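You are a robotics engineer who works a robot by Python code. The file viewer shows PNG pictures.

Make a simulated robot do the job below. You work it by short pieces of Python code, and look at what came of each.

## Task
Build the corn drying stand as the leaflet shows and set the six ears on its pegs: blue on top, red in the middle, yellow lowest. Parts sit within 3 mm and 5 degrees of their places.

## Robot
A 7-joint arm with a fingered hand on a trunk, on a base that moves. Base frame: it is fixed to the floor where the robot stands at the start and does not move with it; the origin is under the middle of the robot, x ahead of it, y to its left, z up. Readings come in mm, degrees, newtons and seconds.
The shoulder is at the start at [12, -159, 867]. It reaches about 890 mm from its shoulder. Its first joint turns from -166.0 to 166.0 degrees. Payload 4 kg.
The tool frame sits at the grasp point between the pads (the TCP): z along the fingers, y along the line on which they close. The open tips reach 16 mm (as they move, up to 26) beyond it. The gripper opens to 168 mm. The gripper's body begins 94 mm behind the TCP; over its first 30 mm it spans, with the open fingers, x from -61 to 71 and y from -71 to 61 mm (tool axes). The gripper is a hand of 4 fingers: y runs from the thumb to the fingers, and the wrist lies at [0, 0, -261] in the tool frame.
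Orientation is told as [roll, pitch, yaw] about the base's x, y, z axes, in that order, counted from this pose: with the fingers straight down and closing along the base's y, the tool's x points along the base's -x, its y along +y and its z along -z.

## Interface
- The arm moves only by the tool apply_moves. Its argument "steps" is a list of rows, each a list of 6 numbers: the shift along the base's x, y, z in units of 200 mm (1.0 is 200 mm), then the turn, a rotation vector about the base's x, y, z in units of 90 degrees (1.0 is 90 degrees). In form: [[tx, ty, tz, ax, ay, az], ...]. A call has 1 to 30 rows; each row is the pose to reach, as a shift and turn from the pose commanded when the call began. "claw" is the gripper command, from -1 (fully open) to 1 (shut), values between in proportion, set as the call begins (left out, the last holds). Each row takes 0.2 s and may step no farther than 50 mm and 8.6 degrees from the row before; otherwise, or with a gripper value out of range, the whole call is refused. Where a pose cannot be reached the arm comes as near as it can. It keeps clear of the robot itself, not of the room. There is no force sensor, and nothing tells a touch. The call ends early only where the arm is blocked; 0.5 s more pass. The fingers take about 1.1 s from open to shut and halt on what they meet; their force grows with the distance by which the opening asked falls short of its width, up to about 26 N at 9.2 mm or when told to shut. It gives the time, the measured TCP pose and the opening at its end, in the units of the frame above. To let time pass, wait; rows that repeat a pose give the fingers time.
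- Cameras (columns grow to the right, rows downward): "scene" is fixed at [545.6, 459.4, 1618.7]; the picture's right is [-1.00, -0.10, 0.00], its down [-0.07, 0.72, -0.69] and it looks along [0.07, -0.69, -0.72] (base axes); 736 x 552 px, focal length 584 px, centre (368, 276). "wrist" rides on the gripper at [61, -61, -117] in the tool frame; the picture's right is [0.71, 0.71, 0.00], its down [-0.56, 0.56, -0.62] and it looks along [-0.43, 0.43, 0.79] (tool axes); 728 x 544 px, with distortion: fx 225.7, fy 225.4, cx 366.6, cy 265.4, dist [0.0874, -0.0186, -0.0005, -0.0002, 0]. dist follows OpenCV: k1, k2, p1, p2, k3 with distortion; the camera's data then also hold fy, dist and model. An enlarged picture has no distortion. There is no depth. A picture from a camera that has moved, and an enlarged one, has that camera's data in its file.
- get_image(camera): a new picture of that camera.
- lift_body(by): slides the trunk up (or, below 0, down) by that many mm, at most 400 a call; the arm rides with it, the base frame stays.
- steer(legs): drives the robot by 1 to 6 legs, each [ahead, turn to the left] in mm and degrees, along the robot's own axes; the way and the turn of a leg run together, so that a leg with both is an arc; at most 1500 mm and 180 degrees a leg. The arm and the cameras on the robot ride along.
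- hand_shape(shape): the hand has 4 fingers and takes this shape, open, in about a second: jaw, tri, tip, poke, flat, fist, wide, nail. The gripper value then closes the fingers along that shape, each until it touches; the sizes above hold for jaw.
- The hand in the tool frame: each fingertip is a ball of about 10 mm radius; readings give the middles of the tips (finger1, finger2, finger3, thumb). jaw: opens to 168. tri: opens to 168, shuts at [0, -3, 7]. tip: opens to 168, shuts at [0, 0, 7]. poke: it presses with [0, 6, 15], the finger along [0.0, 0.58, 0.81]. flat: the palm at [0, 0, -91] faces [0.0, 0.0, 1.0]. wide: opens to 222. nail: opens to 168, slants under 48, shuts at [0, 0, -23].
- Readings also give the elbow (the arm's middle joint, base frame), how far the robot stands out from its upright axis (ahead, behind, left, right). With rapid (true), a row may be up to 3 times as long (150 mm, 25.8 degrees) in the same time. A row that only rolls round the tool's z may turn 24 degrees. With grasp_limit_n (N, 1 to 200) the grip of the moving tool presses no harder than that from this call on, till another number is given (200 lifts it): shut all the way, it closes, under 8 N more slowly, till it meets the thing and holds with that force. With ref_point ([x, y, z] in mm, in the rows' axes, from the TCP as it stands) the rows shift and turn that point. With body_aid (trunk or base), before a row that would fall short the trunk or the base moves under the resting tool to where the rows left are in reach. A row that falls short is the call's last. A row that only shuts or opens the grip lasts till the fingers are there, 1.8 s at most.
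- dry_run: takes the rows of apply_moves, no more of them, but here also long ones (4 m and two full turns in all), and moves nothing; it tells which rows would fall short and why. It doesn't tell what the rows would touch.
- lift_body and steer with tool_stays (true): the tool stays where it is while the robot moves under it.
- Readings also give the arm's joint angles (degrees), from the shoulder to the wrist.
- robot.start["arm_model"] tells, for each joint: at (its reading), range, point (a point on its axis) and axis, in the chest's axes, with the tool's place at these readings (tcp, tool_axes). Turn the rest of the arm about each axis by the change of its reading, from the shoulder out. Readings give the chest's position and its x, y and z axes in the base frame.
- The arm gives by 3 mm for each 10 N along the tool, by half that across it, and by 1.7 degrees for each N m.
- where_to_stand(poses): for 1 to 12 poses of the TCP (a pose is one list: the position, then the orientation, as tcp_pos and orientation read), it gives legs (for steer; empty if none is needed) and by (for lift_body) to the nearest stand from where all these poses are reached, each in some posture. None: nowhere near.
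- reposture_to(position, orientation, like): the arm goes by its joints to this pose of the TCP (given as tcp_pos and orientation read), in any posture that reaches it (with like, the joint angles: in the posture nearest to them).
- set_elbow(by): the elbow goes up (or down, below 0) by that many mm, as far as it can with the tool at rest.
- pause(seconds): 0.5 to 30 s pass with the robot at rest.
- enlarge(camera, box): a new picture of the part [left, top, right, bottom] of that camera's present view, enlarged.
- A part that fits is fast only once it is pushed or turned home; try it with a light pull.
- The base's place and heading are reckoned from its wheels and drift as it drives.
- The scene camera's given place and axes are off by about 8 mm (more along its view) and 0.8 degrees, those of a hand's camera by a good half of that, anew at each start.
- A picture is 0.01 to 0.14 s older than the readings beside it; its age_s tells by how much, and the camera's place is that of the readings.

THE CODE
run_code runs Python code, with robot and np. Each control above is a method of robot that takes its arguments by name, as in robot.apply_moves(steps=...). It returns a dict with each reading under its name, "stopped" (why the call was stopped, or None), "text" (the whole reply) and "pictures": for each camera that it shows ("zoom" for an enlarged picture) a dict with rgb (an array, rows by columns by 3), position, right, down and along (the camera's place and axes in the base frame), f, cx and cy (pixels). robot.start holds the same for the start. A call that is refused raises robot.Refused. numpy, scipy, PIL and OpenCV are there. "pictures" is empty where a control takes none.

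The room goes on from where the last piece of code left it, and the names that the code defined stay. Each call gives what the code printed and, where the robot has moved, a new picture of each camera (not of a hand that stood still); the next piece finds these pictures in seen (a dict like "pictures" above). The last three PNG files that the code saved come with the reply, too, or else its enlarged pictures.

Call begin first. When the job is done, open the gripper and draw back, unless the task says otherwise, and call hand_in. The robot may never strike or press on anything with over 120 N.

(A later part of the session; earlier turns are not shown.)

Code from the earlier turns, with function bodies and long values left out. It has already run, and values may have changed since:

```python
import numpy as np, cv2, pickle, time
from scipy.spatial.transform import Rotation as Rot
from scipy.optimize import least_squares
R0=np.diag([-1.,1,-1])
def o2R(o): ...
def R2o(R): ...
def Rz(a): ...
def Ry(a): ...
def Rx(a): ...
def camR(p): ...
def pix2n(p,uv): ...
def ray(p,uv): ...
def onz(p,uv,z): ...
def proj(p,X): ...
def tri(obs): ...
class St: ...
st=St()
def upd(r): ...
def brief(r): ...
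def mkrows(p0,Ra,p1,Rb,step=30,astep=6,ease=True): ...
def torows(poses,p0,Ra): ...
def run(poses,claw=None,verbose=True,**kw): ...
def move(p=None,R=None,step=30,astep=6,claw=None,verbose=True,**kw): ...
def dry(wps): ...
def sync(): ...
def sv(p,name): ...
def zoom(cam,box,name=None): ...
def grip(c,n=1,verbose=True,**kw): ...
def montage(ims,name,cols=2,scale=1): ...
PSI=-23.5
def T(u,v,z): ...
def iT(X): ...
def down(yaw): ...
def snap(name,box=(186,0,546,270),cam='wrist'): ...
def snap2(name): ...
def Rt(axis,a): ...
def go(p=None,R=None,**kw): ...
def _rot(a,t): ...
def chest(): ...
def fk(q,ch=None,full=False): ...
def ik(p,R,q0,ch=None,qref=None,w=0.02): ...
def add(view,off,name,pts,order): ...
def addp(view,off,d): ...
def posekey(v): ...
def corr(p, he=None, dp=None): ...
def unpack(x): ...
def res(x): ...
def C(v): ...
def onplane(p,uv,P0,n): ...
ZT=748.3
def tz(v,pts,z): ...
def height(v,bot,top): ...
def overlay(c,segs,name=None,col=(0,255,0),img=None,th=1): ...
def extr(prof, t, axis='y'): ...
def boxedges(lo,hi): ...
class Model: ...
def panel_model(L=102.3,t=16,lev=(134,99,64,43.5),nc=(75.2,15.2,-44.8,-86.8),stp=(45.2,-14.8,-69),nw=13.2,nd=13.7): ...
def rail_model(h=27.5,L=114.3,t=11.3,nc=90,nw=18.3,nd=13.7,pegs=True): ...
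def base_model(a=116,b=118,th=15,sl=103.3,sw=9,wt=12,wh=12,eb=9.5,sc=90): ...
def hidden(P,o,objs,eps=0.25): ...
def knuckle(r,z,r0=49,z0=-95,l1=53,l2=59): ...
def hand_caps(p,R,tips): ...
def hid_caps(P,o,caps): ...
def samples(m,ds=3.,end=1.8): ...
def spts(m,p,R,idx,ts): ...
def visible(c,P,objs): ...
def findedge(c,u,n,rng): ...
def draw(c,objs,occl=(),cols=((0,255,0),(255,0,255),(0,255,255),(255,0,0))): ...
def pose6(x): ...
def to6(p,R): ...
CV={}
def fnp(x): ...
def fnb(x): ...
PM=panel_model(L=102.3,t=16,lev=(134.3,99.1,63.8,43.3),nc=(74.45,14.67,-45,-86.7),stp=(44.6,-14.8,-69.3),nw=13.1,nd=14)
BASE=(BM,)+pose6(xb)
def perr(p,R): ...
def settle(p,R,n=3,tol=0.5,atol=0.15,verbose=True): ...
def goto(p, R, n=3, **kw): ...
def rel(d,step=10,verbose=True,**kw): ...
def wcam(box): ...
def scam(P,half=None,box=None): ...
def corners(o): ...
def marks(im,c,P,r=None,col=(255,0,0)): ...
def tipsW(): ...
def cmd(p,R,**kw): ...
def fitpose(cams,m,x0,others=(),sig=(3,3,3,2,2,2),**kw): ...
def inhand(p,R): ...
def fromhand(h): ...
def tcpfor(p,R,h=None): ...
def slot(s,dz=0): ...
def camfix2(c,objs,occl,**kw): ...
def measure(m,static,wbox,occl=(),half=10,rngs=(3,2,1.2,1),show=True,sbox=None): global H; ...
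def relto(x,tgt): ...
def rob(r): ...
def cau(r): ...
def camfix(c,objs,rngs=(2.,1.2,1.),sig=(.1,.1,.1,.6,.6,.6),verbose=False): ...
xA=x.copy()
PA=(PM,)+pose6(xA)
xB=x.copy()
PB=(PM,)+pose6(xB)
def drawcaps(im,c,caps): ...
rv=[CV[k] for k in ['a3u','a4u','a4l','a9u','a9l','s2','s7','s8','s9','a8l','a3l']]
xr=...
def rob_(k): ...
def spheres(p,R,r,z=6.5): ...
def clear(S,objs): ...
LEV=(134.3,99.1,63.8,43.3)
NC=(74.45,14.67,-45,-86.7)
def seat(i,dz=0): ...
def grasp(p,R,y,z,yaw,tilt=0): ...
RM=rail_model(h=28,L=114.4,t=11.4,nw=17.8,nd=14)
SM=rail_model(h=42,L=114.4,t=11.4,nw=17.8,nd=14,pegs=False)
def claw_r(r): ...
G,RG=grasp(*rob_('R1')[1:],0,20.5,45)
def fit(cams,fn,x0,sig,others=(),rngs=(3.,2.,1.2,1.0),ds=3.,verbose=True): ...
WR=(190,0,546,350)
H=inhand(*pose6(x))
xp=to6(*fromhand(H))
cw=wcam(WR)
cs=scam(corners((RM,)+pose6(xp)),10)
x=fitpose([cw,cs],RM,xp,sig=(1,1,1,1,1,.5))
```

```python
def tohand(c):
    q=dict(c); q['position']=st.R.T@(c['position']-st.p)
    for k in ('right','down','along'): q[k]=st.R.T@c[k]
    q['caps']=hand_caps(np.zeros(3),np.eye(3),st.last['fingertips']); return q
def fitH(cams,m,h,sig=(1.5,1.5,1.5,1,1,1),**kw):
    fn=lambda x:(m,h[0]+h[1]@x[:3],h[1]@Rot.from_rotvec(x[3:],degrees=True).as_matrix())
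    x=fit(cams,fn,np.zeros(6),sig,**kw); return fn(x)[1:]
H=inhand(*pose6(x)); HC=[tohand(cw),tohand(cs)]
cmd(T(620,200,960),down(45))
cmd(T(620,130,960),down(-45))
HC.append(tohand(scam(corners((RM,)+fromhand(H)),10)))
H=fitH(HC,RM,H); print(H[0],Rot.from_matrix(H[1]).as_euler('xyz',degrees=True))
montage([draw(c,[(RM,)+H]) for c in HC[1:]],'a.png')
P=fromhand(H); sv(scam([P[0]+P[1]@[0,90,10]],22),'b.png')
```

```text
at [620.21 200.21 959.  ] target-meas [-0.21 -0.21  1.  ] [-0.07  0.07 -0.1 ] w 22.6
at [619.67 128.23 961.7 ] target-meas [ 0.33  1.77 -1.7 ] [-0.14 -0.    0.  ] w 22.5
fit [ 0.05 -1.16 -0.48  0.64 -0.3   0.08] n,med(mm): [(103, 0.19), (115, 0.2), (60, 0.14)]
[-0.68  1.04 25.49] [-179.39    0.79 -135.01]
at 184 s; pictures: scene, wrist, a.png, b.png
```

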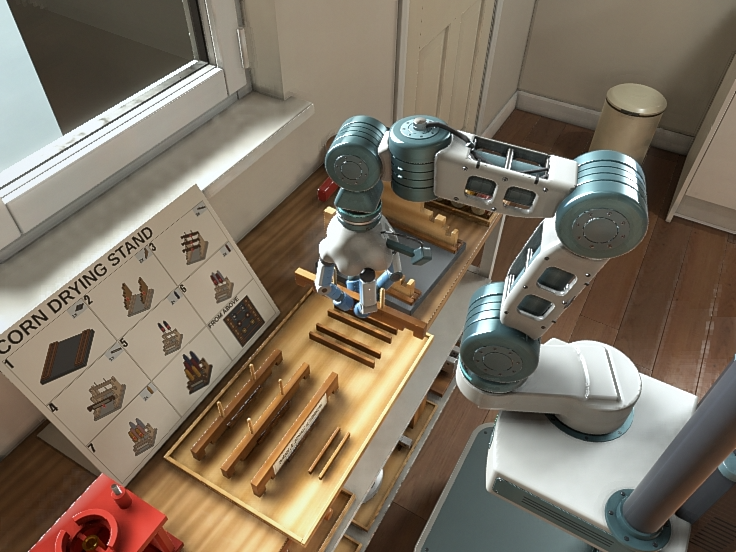

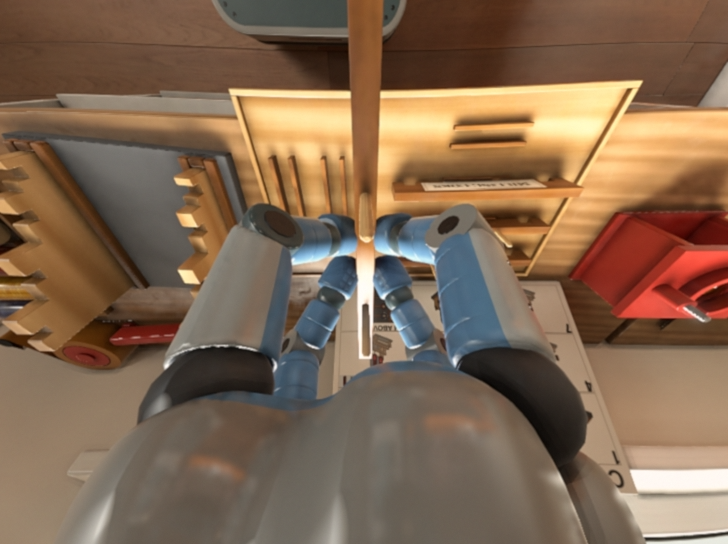

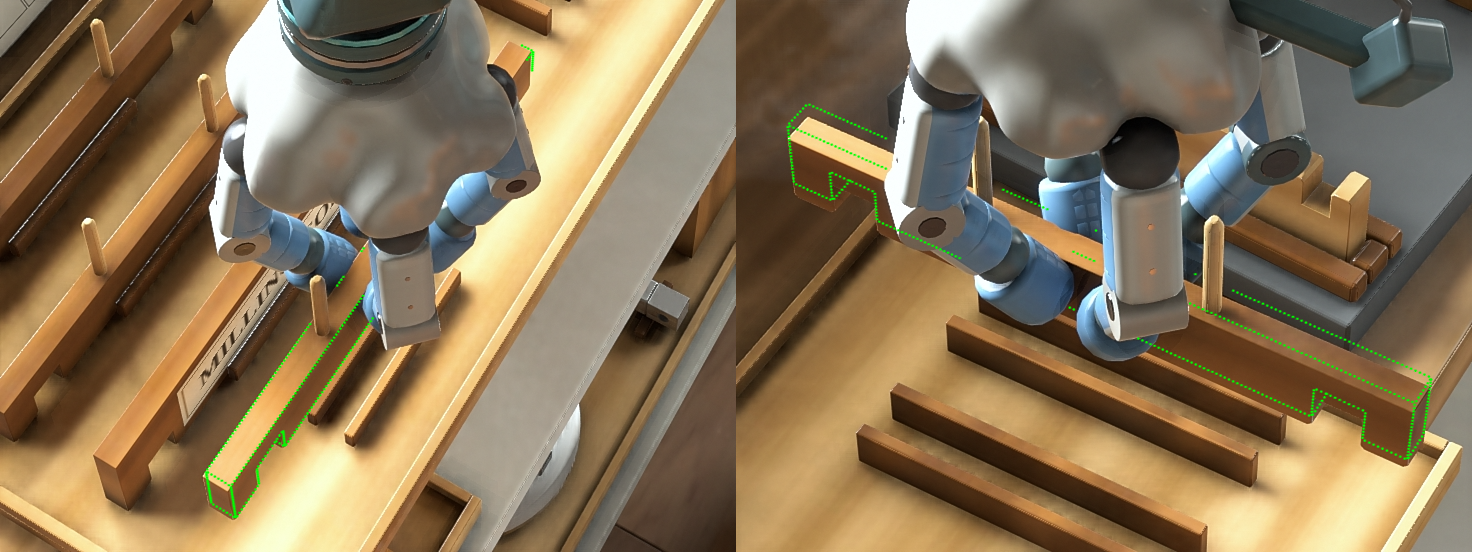

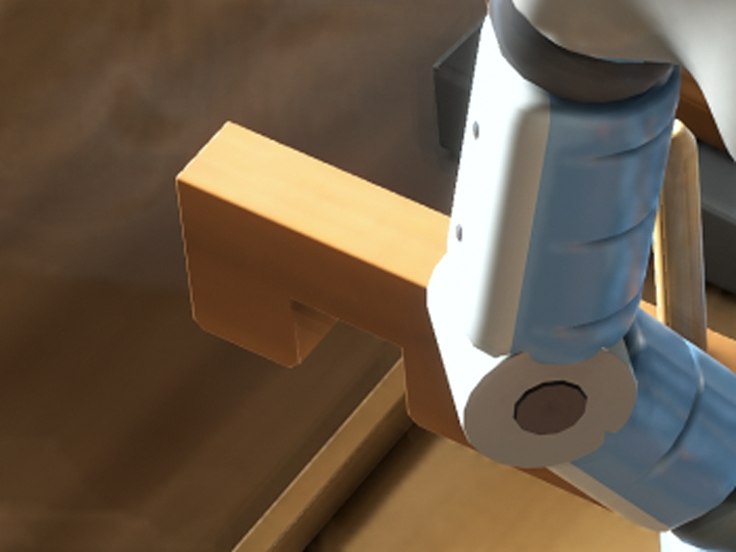

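```python
cs=scam(corners((RM,)+fromhand(H)),10); cw=wcam((306,180,426,365))
h2=fitH([tohand(cs)],RM,(H[0]+[0,0,4],H[1]),sig=(1,1,4,1,.3,.5),rngs=(4,3,2,1)); print(h2[0])
im1=marks(draw(cs,[(RM,)+fromhand(h2)]),cs,tipsW(),10)
im2=draw(tohand(cw),[(RM,)+H,(RM,)+h2])
for h,col in ((H,(0,255,0)),(h2,(255,0,255))): marks(im2,tohand(cw),[h[0]+h[1]@[0,s*42,65.3] for s in (-1,1)]+[h[0]+h[1]@[0,-42,28]],3.7,col)
montage([im1,im2],'a.png')
# knuckle disc centres in tool frame from scene picture (disc faces lie 11.5 mm off the finger plane)
def discs(c,uv):
    out=[]
    for u in uv:
        d=ray(c,[u])[0]; best=None
        for ax in (0,1):
            s=np.sign(c['position'][ax]); X=c['position']+d*(s*11.5-c['position'][ax])/d[ax]
            if best is None or abs(X[2]+44)<abs(best[2]+44): best=X
        out.append(best)
    return np.array(out)
print(discs(HC[2],[(933-736,228),(1279-736,161)])); print(discs(HC[1],[(241,248),(516,186)]))
```

```text
fit [-0.22 -0.04 -1.03 -0.25 -0.14  0.22] n,med(mm): [(175, 0.13)]
[-0.52  1.16 30.52]
[[ 11.5   55.13 -37.73]
 [ 11.5  -53.65 -38.72]]
[[-56.98  11.5  -42.62]
 [ 53.03  11.5  -41.63]]
at 184 s; pictures: a.png
```

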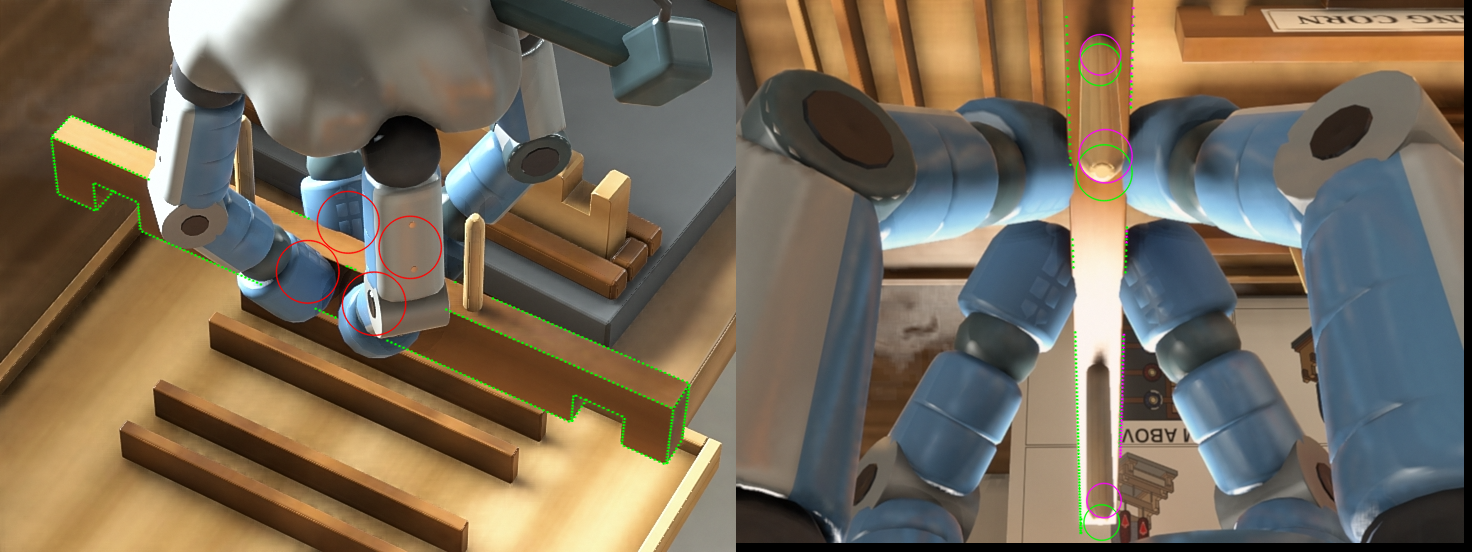

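```python
c3=tohand(cs); P0=h2[0]+h2[1]@[0,-42,0]
X=onplane(c3,[(474,215)],P0,h2[1][:,0])[0]; print('peg top',h2[1].T@(X-h2[0]))
H=(np.array([-0.6,1.1,27.5]),h2[1])
cmd(T(640,100,980),down(45))
cmd(*tcpfor(*seat(2,150)),step=25); cmd(*tcpfor(*seat(2,36)),step=15); print(st.last['joint angles'])
x=measure(RM,[PA,PB],(216,0,516,370),[BASE],half=14); print('rel',relto(x,seat(2)))
cw=wcam((316,170,416,250)); sv(cw,'b.png')
```

```text
peg top [ -0.   -40.82  69.69]
at [640.33  99.26 980.3 ] target-meas [-0.33  0.74 -0.3 ] [-0.14 -0.14 -0.1 ] w 22.1
at [ 669.09 -169.78  976.2 ] target-meas [ 0.76 -0.8  -0.21] [-0.22 -0.05 -0.14] w 22.4
at [ 668.86 -171.74  861.7 ] target-meas [1.   1.16 0.29] [-0.15  0.02 -0.25] w 22.0
[28.4, -9.7, -5.2, 121.1, 1.0, 64.9, -150.5]
fit [ 667.97 -170.44  835.66   -0.83    0.23   -4.28] n,med(mm): [(112, 0.24), (120, 0.11)]
wrist fix [-0.03 -0.06  0.01] [ 0.56 -0.61 -0.  ] scene fix [ 0.34 -0.38 -0.27] pred [ 668.14 -170.59  834.2     0.15   -0.01   -3.77]
rel [-1.1  -1.03 37.16 -0.83  0.23 -0.27]
at 193 s; pictures: scene, wrist, a.png, b.png
```

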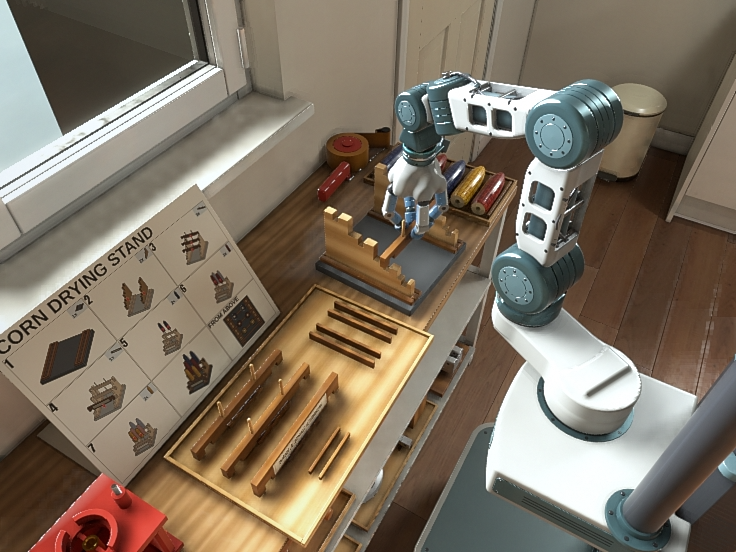

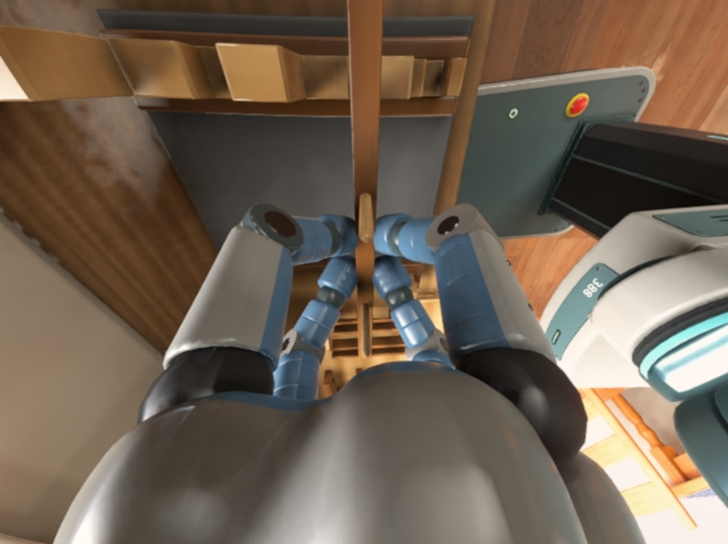

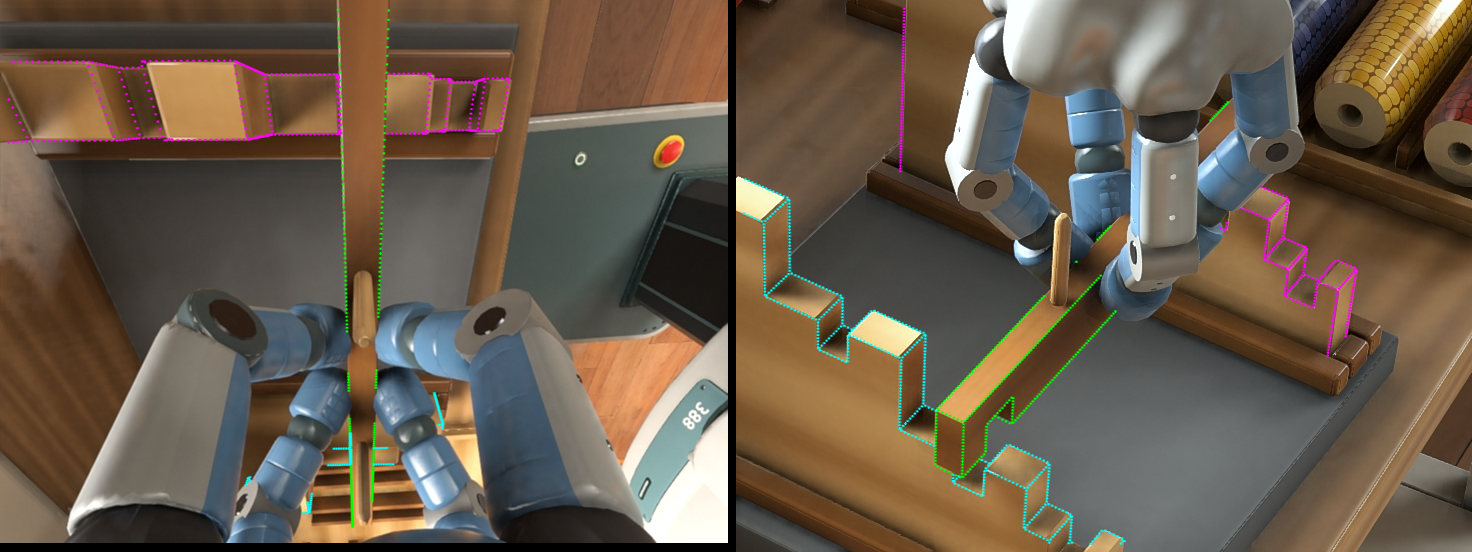

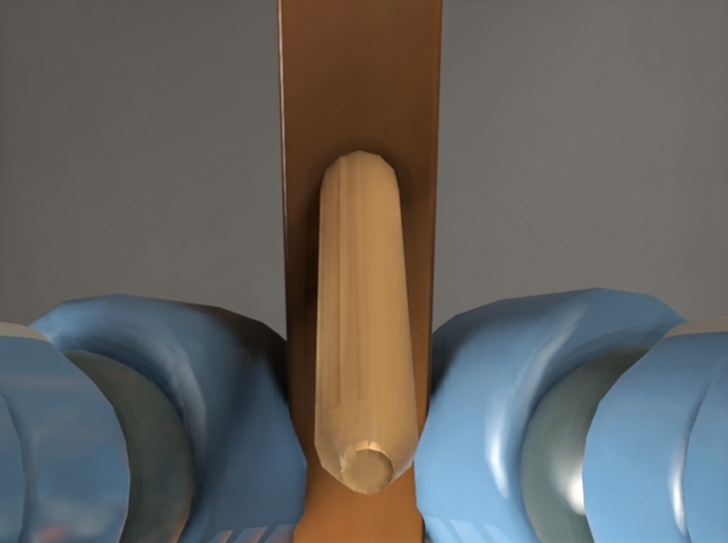

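```python
c=tohand(cw)
for h in (H,inhand(*pose6(x))):
    print(proj(c,[h[0]+h[1]@[0,-42,28],h[0]+h[1]@[0,-42,68]]))
cf=wcam((336,300,396,366))
im=cf['rgb'].copy(); cf_=tohand(cf)
for h,col in ((H,(0,255,0)),(inhand(*pose6(x)),(255,0,255))):
    marks(im,cf_,[h[0]+h[1]@q for q in ([0,42,68],[0,42,28],[-5.7,114.4,28],[5.7,114.4,28])],None,col)
    print(proj(cf_,[h[0]+h[1]@q for q in ([0,42,68],[0,42,28],[-5.7,114.4,28],[5.7,114.4,28])]))
P=pose6(x); cz=scam([P[0]+P[1]@[0,75,25]],28)
im2=marks(draw(cz,[(RM,)+P,PB]),cz,[P[0]+P[1]@q for q in ([0,42,68],[0,42,28])])
montage([im,im2],'a.png')
```

```text
[[343.3  180.9 ]
 [348.53 441.54]]
[[349.29 199.28]
 [353.86 481.19]]
[[357.47 461.16]
 [350.78  51.96]
 [406.64 488.65]
 [306.05 490.68]]
[[351.17 480.09]
 [347.46  62.72]
 [398.05 487.96]
 [297.8  489.12]]
at 193 s; pictures: a.png
```

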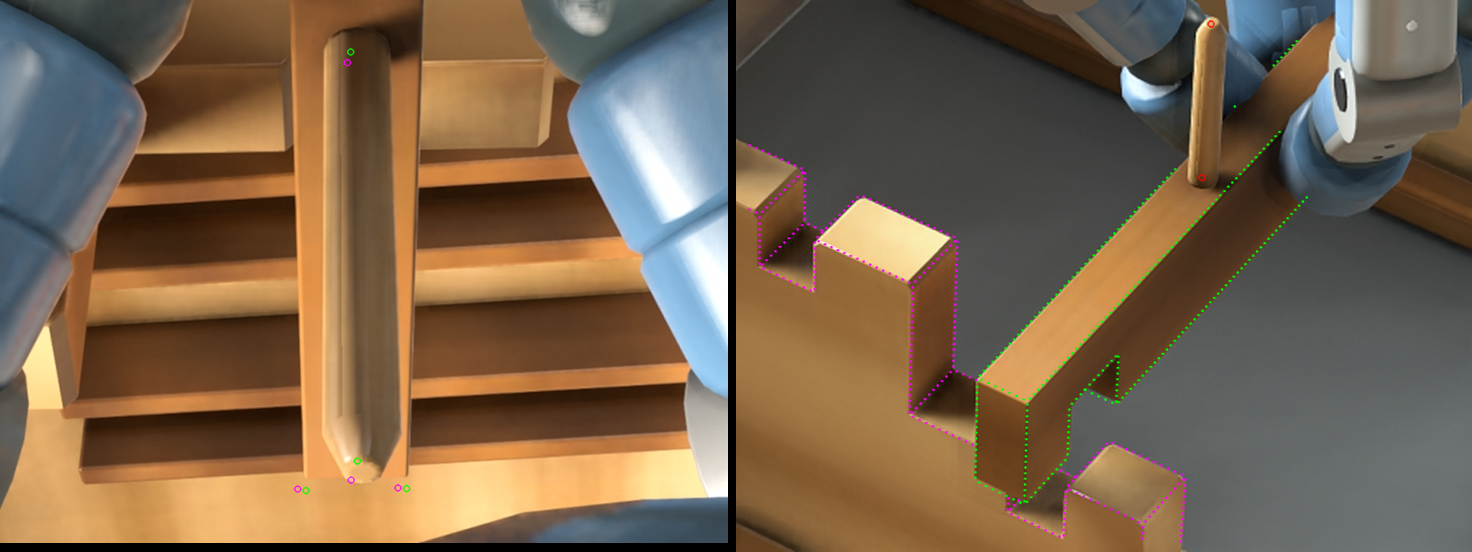

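```python
def fit(cams,fn,x0,sig,others=(),rngs=(3.,2.,1.2,1.0),ds=3.,verbose=True,extra=None):
    x0=np.array(x0,float);x=x0.copy();sig=np.array(sig,float)
    m,p,R=fn(x); idx,ts=samples(m,ds)
    for it,rg in enumerate(rngs):
        m,p,R=fn(x); P,D=spts(m,p,R,idx,ts); M=[]
        for c in cams:
            ok=np.where(visible(c,P,[(m,p,R)]+list(others)))[0]
            if len(ok)<3: M.append(None); continue
            u=proj(c,P[ok]); t=proj(c,P[ok]+D[ok])-u; ln=np.linalg.norm(t,axis=1); n=np.c_[-t[:,1],t[:,0]]/ln[:,None]
            ppm=c['f']/((P[ok]-c['position'])@c['along']); 
            off,g,k=findedge(c,u,n,max(2,round(rg*np.median(ppm)))); k&=ln>0.25*ppm
            M.append((ok[k],(u+n*off[:,None])[k],n[k],(np.minimum(g/8,1)/ppm)[k]) if k.sum()>2 else None)
        def parts(x):
            m,p,R=fn(x); P,_=spts(m,p,R,idx,ts)
            return [np.zeros(0) if mm is None else ((proj(c,P[mm[0]])-mm[1])*mm[2]).sum(1)*mm[3]/0.4 for c,mm in zip(cams,M)]
        f=rob if it<len(rngs)-1 else cau
        s=least_squares(lambda x:np.concatenate([f(r)*np.sqrt(min(1,30/max(len(r),1))) for r in parts(x)]+[(x-x0)/sig]+([extra(*fn(x)[1:])/0.25] if extra else [])),x); x=s.x
    if verbose: print('fit',x,'n,med(mm):',[(len(r),round(float(np.median(np.abs(r))*.4),2)) for r in parts(x) if len(r)],'pts',extra(*fn(x)[1:]) if extra else '')
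    return x
WP=[]
def addwp(c,uv,Xm): WP.append((pix2n(c,[uv])[0],np.array(Xm,float)))
def measure(m,static,wbox,occl=(),half=10,rngs=(3,2,1.2,1),show=True,sbox=None,sig=(2,2,2,1,1,1)):
    xp=to6(*fromhand(H)); held=(m,)+pose6(xp)
    cw=wcam(wbox); cs=scam(corners(held),half,box=sbox)
    cw2,dw=camfix2(cw,static,[held]+list(occl)); cs2,dsn=camfix2(cs,static,[held]+list(occl),sig=(.003,.003,.003,1,1,1))
    def extra(p,R):
        r=[]
        for n,X in WP:
            q=(p+R@X-cw2['position'])@camR(cw2); r+=list((q[:2]/q[2]-n[:2])*q[2]/np.linalg.norm(n))
        return np.array(r)
    x=fitpose([cw2,cs2],m,xp,list(static)+list(occl),rngs=rngs,sig=sig,extra=extra if WP else None)
    print('wrist fix',iT(dw[:3]),iT(dw[3:]),'scene fix',iT(dsn[3:]),'pred',xp)
    if show: montage([draw(c,[(m,)+pose6(x)]+list(static),occl) for c in (cw2,cs2)],'a.png')
    return x
addwp(cw,(360,188),(0,-42,28)); addwp(cw,(366,469),(0,-42,68)); addwp(cf,(357,50),(0,42,28)); addwp(cf,(363,472),(0,42,68)); addwp(cf,(356.5,476.5),(0,114.4,28))
WR=(216,0,516,370)
x=measure(RM,[PA,PB],WR,[BASE],half=14); print('rel',relto(x,seat(2)))
H=inhand(*pose6(x))
cmd(*tcpfor(*seat(2,30)),step=5)
x=measure(RM,[PA,PB],WR,[BASE],half=14); print('rel',relto(x,seat(2)))
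```

```text
fit [ 668.07 -172.05  835.37   -1.07   -0.09   -4.34] n,med(mm): [(109, 0.23), (116, 0.1)] pts [-0.1  -0.01  0.21  0.02 -0.26  0.25 -0.1  -0.16 -0.45  0.25]
wrist fix [-0.03 -0.06  0.01] [ 0.57 -0.61 -0.02] scene fix [ 0.34 -0.38 -0.27] pred [ 668.14 -170.59  834.2     0.15   -0.01   -3.77]
rel [-0.89 -2.62 36.87 -1.07 -0.09 -0.33]
at [ 668.83 -169.68  855.1 ] target-meas [ 1.1   0.   -0.27] [-0.07 -0.05 -0.17] w 22.0
fit [ 668.83 -168.99  828.04    0.24    0.65   -3.65] n,med(mm): [(108, 0.21), (118, 0.16)] pts [ 0.09  0.27  0.07  0.    0.07  0.1  -0.09 -0.58 -0.02  0.03]
wrist fix [-0.02 -0.04  0.01] [ 0.44 -0.13 -0.21] scene fix [ 0.28 -0.38 -0.3 ] pred [ 668.02 -169.47  828.77    0.06    0.06   -3.85]
rel [-0.34  0.48 29.54  0.24  0.65  0.37]
at 194 s; pictures: scene, wrist, a.png
```

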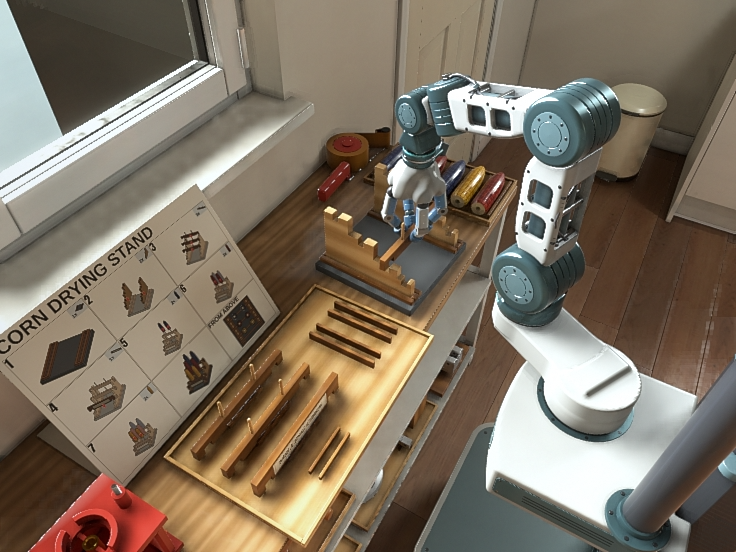

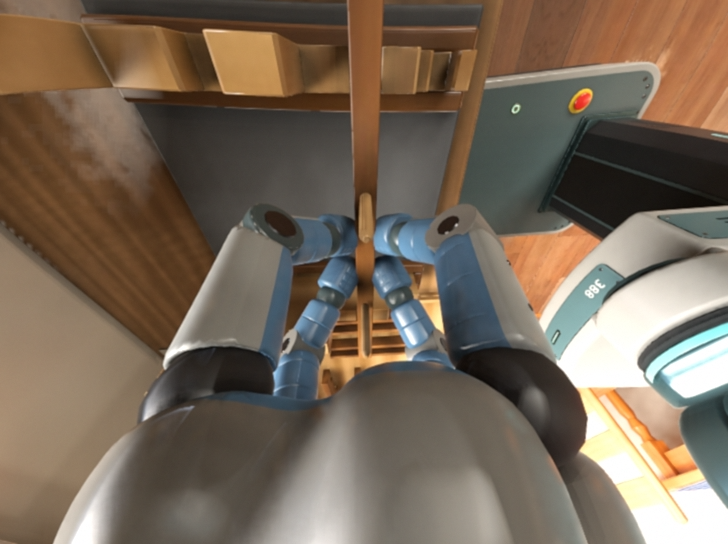

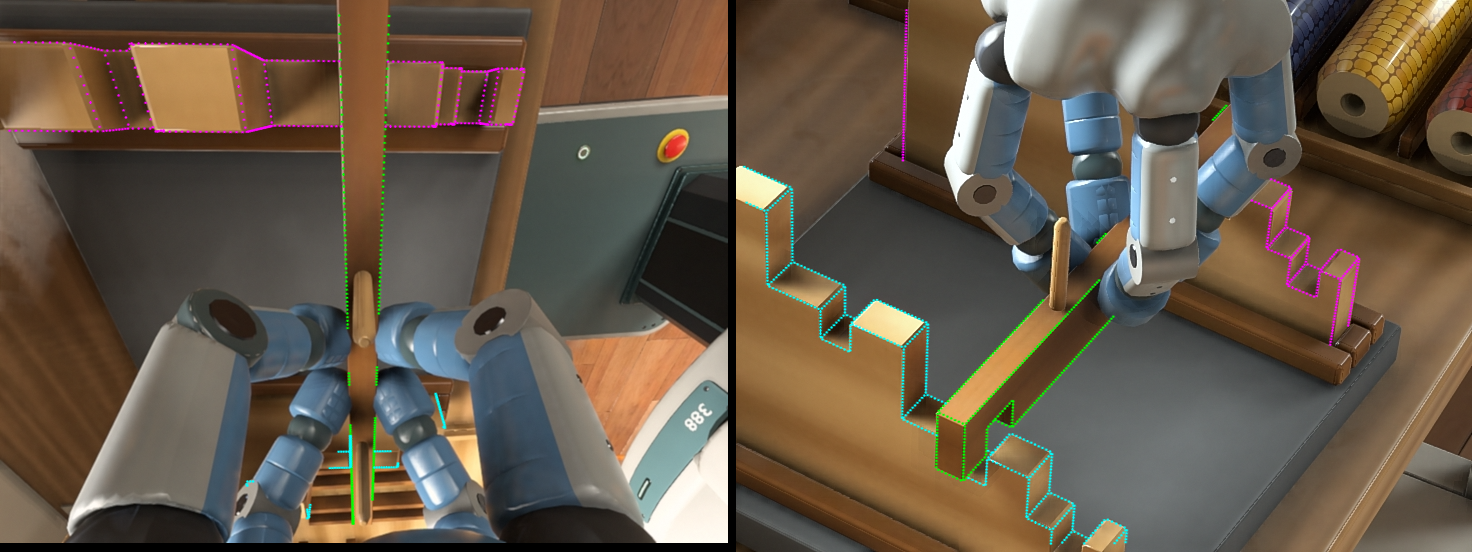

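```python
def blend(h0,h1,k=.5):
    rv=Rot.from_matrix(h0[1].T@h1[1]).as_rotvec(); return h0[0]+(h1[0]-h0[0])*k,h0[1]@Rot.from_rotvec(rv*k).as_matrix()
H=blend(H,inhand(*pose6(x))); BIAS=T(0.3,0,0)
cmd(*tcpfor(*seat(2,17.5)),step=5)
x=measure(RM,[PA,PB],WR,[BASE],half=14); rr=relto(x,seat(2)); print('rel',rr)
P=pose6(x); sv(scam([P[0]+P[1]@[0,90,10]],22),'b.png')
H=blend(H,inhand(*pose6(x)),.33)
assert np.abs(rr[:2]).max()<2
cmd(*tcpfor(*seat(2,9)),step=3)
x=measure(RM,[PA,PB],WR,[BASE],half=14); rr=relto(x,seat(2)); print('rel',rr)
sv(scam([P[0]+P[1]@[0,90,10]],22),'c.png')
```

```text
at [ 668.76 -170.26  841.3 ] target-meas [0.63 0.39 1.4 ] [ 0.06 -0.   -0.17] w 22.0
fit [ 668.93 -169.74  814.67   -0.18    0.03   -3.88] n,med(mm): [(108, 0.24), (111, 0.12)] pts [-0.02  0.01  0.16  0.01 -0.16  0.2  -0.12 -0.24 -0.34  0.19]
wrist fix [ 0.   -0.08 -0.04] [ 1.03  0.08 -0.1 ] scene fix [ 0.41 -0.32 -0.28] pred [ 668.51 -169.92  814.6    -0.06   -0.     -3.85]
rel [-0.19 -0.26 16.17 -0.18  0.03  0.13]
at [ 669.64 -169.54  834.9 ] target-meas [-0.41 -0.4  -0.72] [ 0.17  0.05 -0.16] w 22.1
fit [ 669.22 -168.76  808.38   -0.32    0.11   -3.97] n,med(mm): [(110, 0.23), (106, 0.14)] pts [ 0.07 -0.08  0.2  -0.02 -0.18  0.19 -0.18 -0.19 -0.45  0.18]
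wrist fix [-0.03 -0.04 -0.03] [ 0.87 -0.26  0.01] scene fix [ 0.32 -0.4  -0.23] pred [ 669.57 -169.18  808.22   -0.17   -0.06   -3.86]
rel [ 0.03  0.74  9.89 -0.32  0.11  0.05]
at 197 s; pictures: scene, wrist, b.png, a.png, c.png
```

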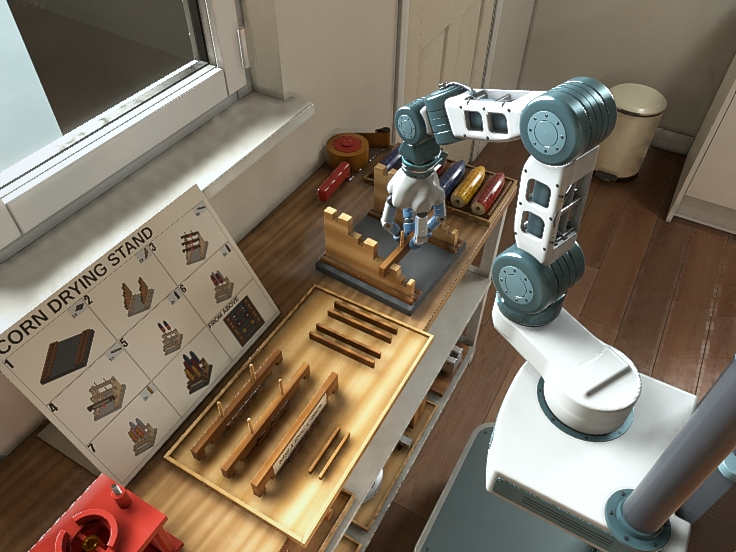

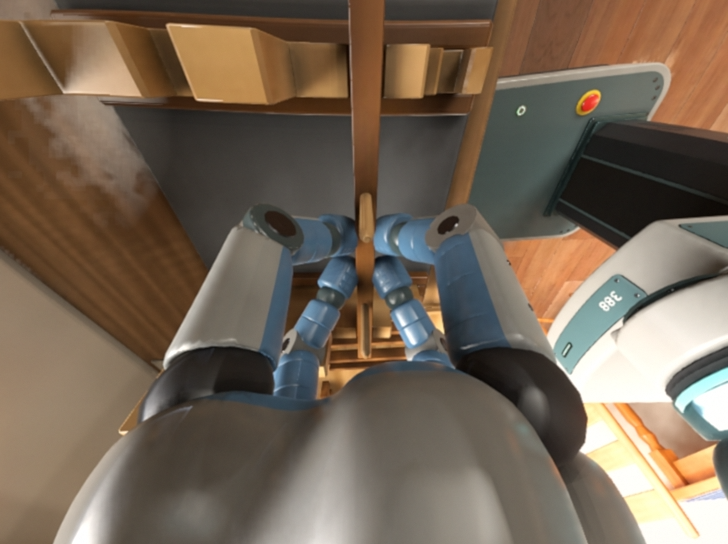

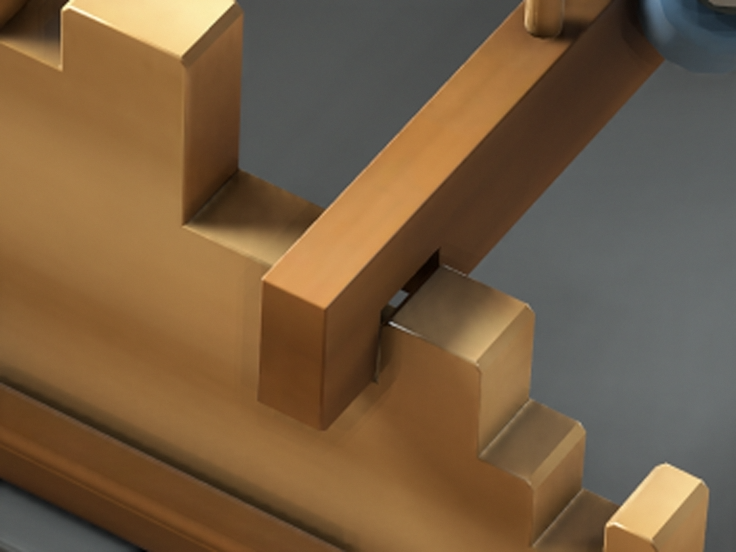

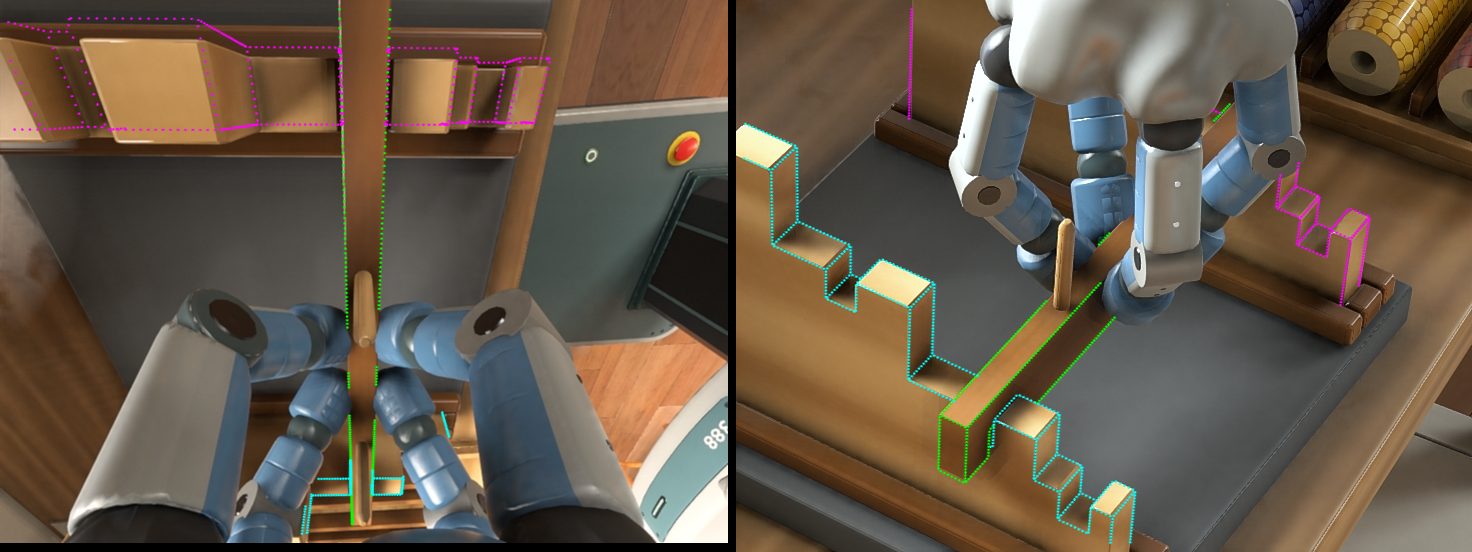

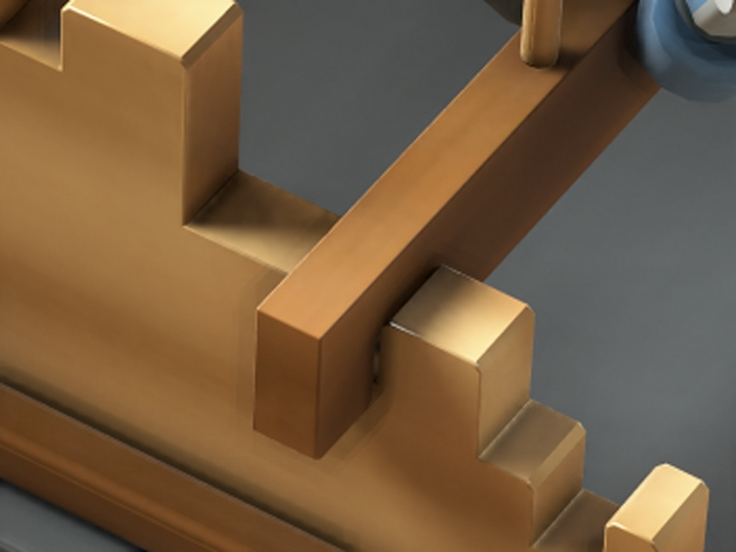

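```python
def fitsides(show=True,cams=None,extra=()):
    cams=cams or [wcam(WR),scam(np.r_[corners(PA),corners(PB)],4)]
    a=fitpose(cams,PM,xA,[PB,BASE]+list(extra),sig=(1,1,.3,1.5,.2,.5),rngs=(4,2.5,1.5,1),verbose=False); b=fitpose(cams,PM,xB,[PA,BASE]+list(extra),sig=(1,1,.3,1.5,.2,.5),rngs=(3,2,1.5,1),verbose=False)
    print('A',relto(a,slot(-1)),'B',relto(b,slot(1)))
    if show: montage([draw(c,[(PM,)+pose6(a),(PM,)+pose6(b)],[BASE]+list(extra)) for c in cams],'a.png')
    return a,b
fitsides(False,extra=[(RM,)+fromhand(H)])
p,R=seat(2,5); cmd(*tcpfor(p+R@[0,-1,0],R),step=3)
fitsides(False,extra=[(RM,)+fromhand(H)])
p,R=seat(2,0); cmd(*tcpfor(p+R@[0,-1,0],R),step=3)
fitsides(extra=[(RM,)+fromhand(H)])
sv(scam([P[0]+P[1]@[0,90,10]],22),'c.png')
```

```text
A [-1.54  0.77 -0.32 -0.87  0.12 -0.1 ] B [-0.43  0.81 -0.12 -0.07  0.06  0.32]
at [ 669.1  -170.54  830.2 ] target-meas [ 0.07 -0.39 -0.02] [ 0.1  -0.02 -0.16] w 22.2
A [-1.47  0.26 -0.18  0.18  0.25 -0.  ] B [-0.66  0.66 -0.29  0.04  0.06  0.38]
at [ 669.28 -170.46  824.8 ] target-meas [-0.12 -0.47  0.38] [ 0.1  -0.02 -0.16] w 22.7
A [-1.15  0.   -0.31  0.15  0.2   0.02] B [-0.34  0.05 -0.78  0.04 -0.05  0.57]
at 199 s; pictures: scene, wrist, a.png, c.png
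```

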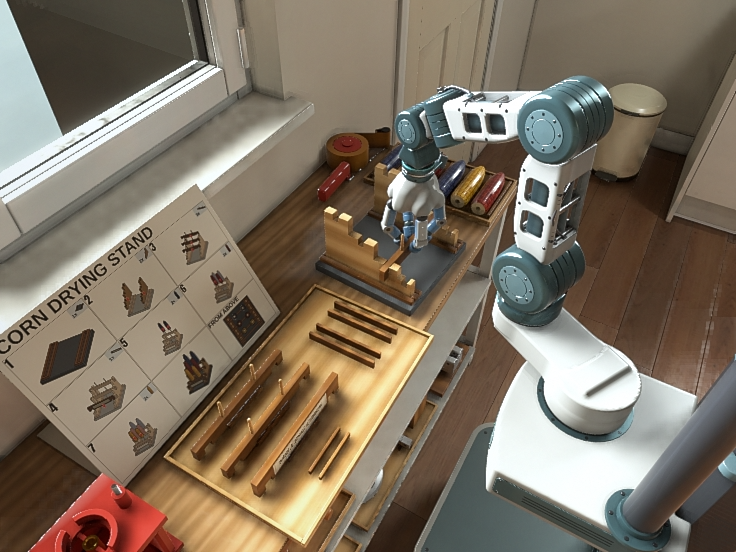

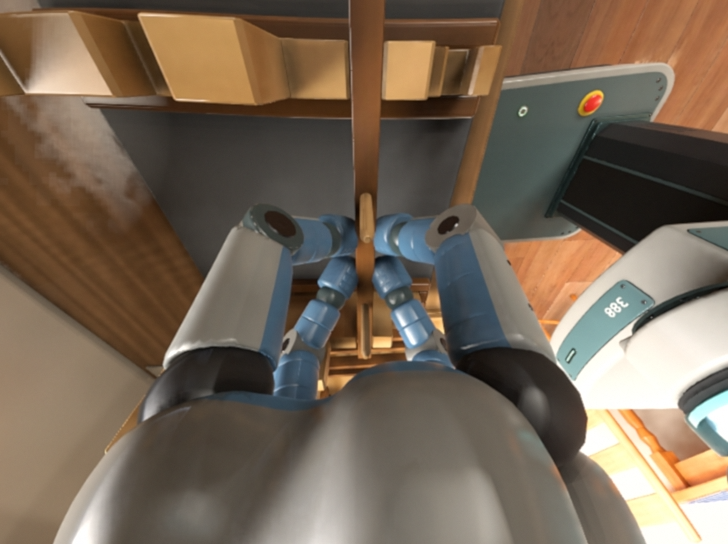

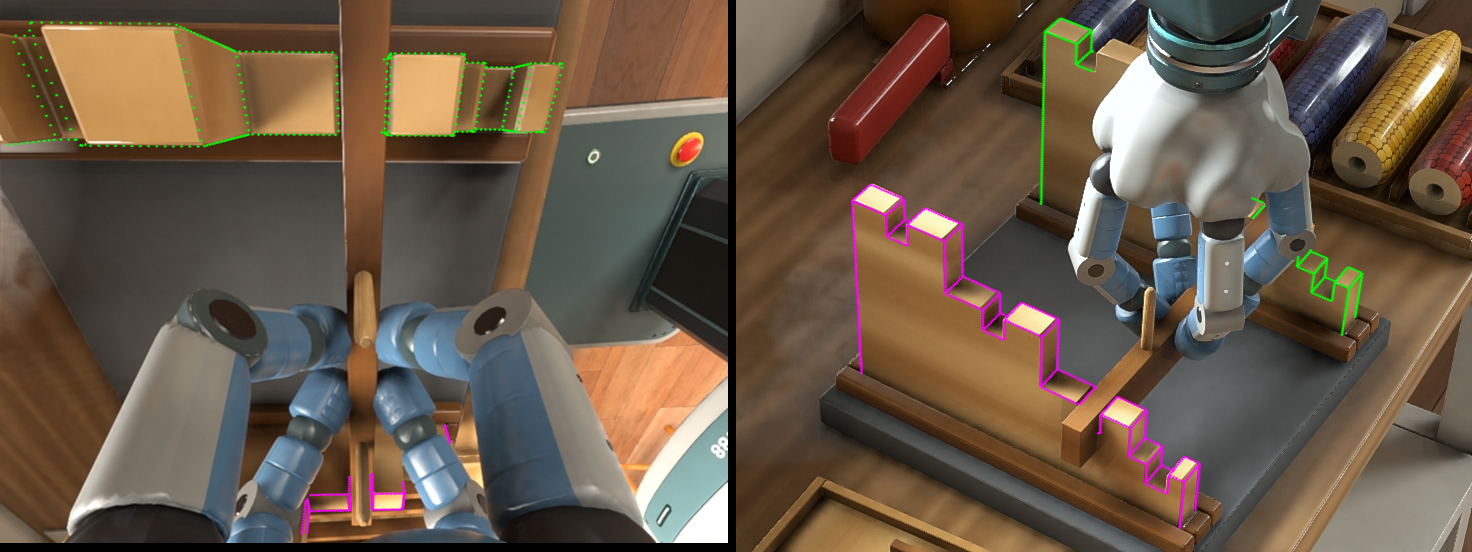

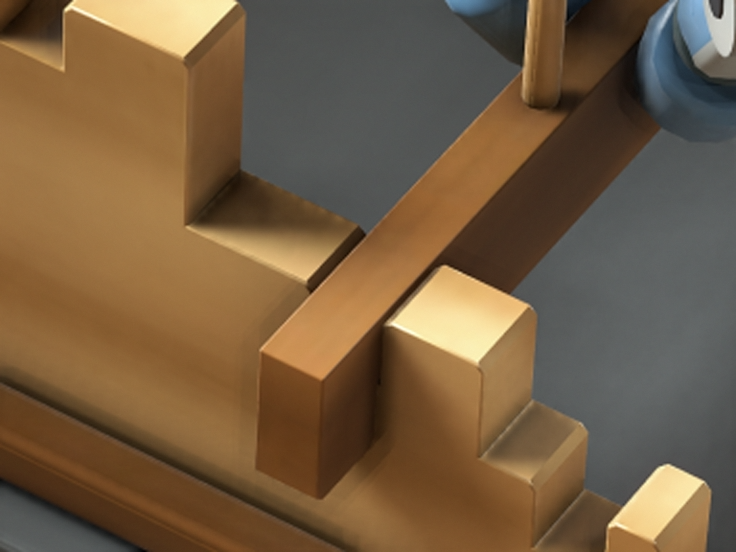

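```python
grip(claw_r(22),n=2); grip(claw_r(27),n=2)
rel((0,0,70),step=12); 
cmd(T(690,-150,985),down(41))
cw=wcam((186,0,546,300)); cs=scam(np.r_[corners(PA),corners(PB)],10)
cw2,dw=camfix2(cw,[BASE],[PA,PB,(RM,)+seat(2)]); cs2,dsn=camfix2(cs,[BASE],[PA,PB,(RM,)+seat(2)],sig=(.003,.003,.003,1,1,1)); print(iT(dw[:3]),iT(dw[3:]),iT(dsn[3:]))
a,b=fitsides(False,[cw2,cs2],[(RM,)+seat(2)])
x=fitpose([cw2,cs2],RM,to6(*seat(2)),[PA,PB],sig=(1,1,1,.5,1,.5)); print('rail',relto(x,seat(2)))
montage([draw(c,[(RM,)+pose6(x),(PM,)+pose6(a),(PM,)+pose6(b),BASE]) for c in (cw2,cs2)],'a.png')
```

```text
t=199.5 pos [ 545.9 -423.   825.1] ori [ 1.   0.  17.9] w 24.4 stop=None [[19.4, 0.1, 6.3], [-0.5, 19.9, 5.3], [-19.1, -0.2, 5.4], [0.2, -19.1, 5.3]]
t=200.4 pos [ 545.9 -423.1  825. ] ori [ 1.   0.1 17.7] w 34.9 stop=None [[27.1, 0.5, 6.7], [-0.6, 27.0, 7.0], [-27.7, 0.6, 7.0], [0.1, -26.6, 7.4]]
at [ 666.91 -168.77  894.5 ] cmd-meas [ 2.56 -2.17  0.68] [ 0.24 -0.02  0.04] w 35.0
at [ 692.03 -148.8   985.3 ] target-meas [-2.03 -1.2  -0.3 ] [-0.1  -0.35  0.1 ] w 35.0
[ 0.01 -0.04  0.01] [ 0.25  0.03 -0.1 ] [ 0.66 -0.03  0.07]
A [-0.84  0.21 -0.08  0.07  0.34 -0.12] B [ 0.45  0.83 -0.32  0.35  0.24  0.08]
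fit [ 668.53 -168.92  799.54    0.04   -0.21   -4.22] n,med(mm): [(195, 0.37), (209, 0.19)] pts 
rail [-0.64  0.53  1.04  0.04 -0.21 -0.2 ]
at 204 s; pictures: scene, wrist, a.png
```

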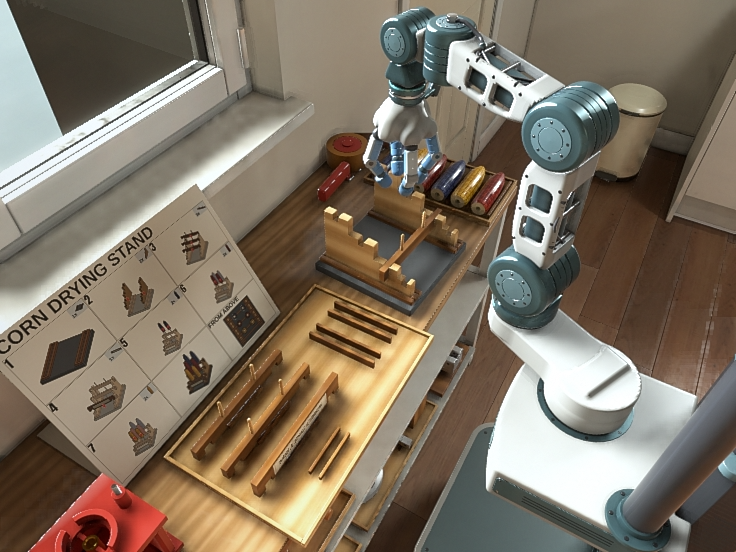

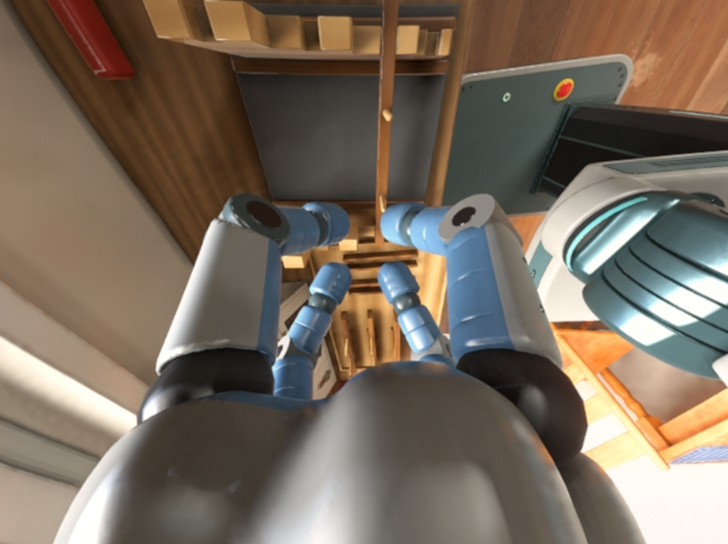

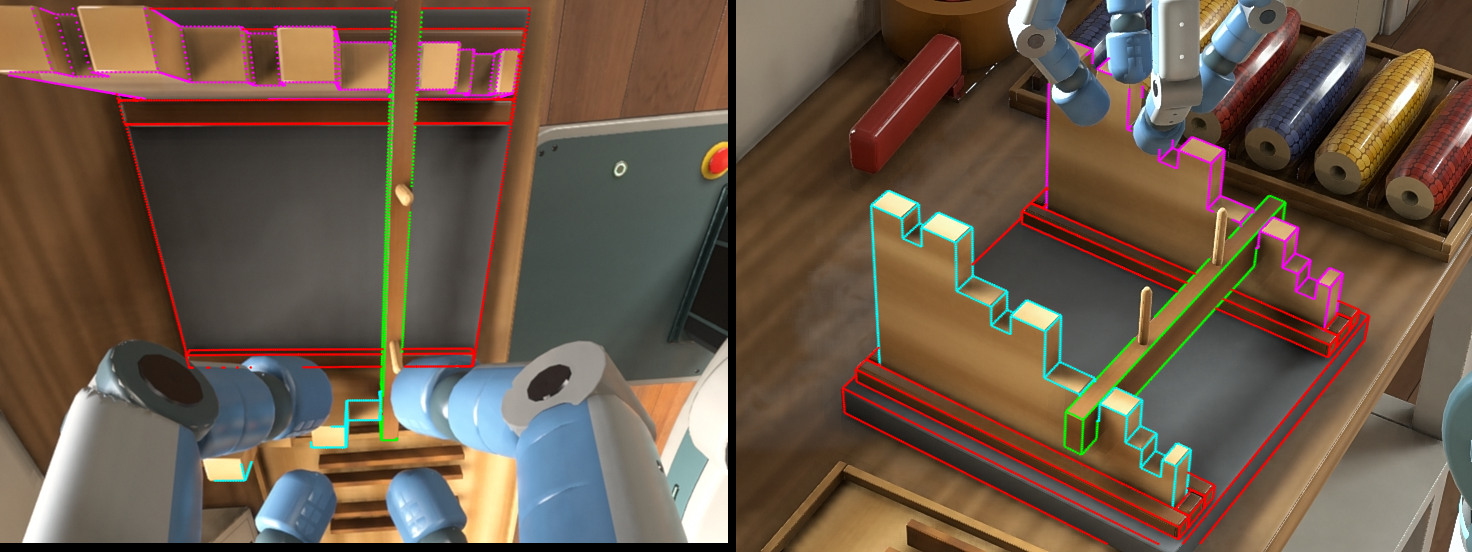

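```python
xA=(xA+a)/2; xB=(xB+b)/2; xA[3:5]=xB[3:5]=[0.1,0.15]; PA=(PM,)+pose6(xA); PB=(PM,)+pose6(xB); RL=(RM,)+pose6(x); WP0=list(WP); WP=[]
G,RG=grasp(*rob_('R2')[1:],0,20,45,-5)
print(clear(spheres(G,RG,26),[rob_('R2'),rob_('R3'),rob_('S')]))
grip(claw_r(26),n=2)
cmd(T(690,150,985),down(45)); cmd(G+[0,0,110],RG); cmd(G+[0,0,30],RG,step=15)
cw=wcam(WR); cs=scam(corners(rob_('R2')),10)
x=fitpose([cw,cs],RM,xr['R2'],[rob_('S'),rob_('R3')],sig=(1.5,.3,.2,.1,.1,.3))
cmd(G+[0,0,12],RG,step=6); cmd(G,RG,step=4)
cw=wcam((130,0,600,370)); cs=scam(corners(rob_('R2')),10)
montage([marks(draw(c,[rob_('R2'),rob_('S'),rob_('R3')]),c,tipsW(),10) for c in (cw,cs)],'a.png')
```

```text
[2.2, 5.8, 7.5]
t=204.5 pos [ 574.9 -412.   984.9] ori [ 0.3  0.2 17.4] w 33.7 stop=None [[26.2, -0.3, 6.6], [0.1, 26.0, 7.0], [-27.3, 0.0, 7.5], [-0.1, -25.5, 7.2]]
at [689.58 146.74 984.2 ] target-meas [0.42 3.26 0.8 ] [ 0.14  0.14 -0.1 ] w 33.5
at [702.68 281.87 883.7 ] target-meas [-0.07  1.24  1.08] [0.13 0.37 0.08] w 33.1
at [701.44 280.46 804.2 ] target-meas [1.17 2.65 0.58] [0.06 0.3  0.08] w 33.1
fit [702.99 283.2  748.33   0.     0.01   0.32] n,med(mm): [(197, 0.27), (128, 0.16)] pts 
at [702.74 280.48 785.6 ] target-meas [-0.13  2.63  1.18] [0.06 0.3  0.08] w 33.1
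at [702.82 280.3  773.1 ] target-meas [-0.21  2.81  1.68] [0.06 0.3  0.08] w 33.1
at 215 s; pictures: scene, wrist, a.png
```

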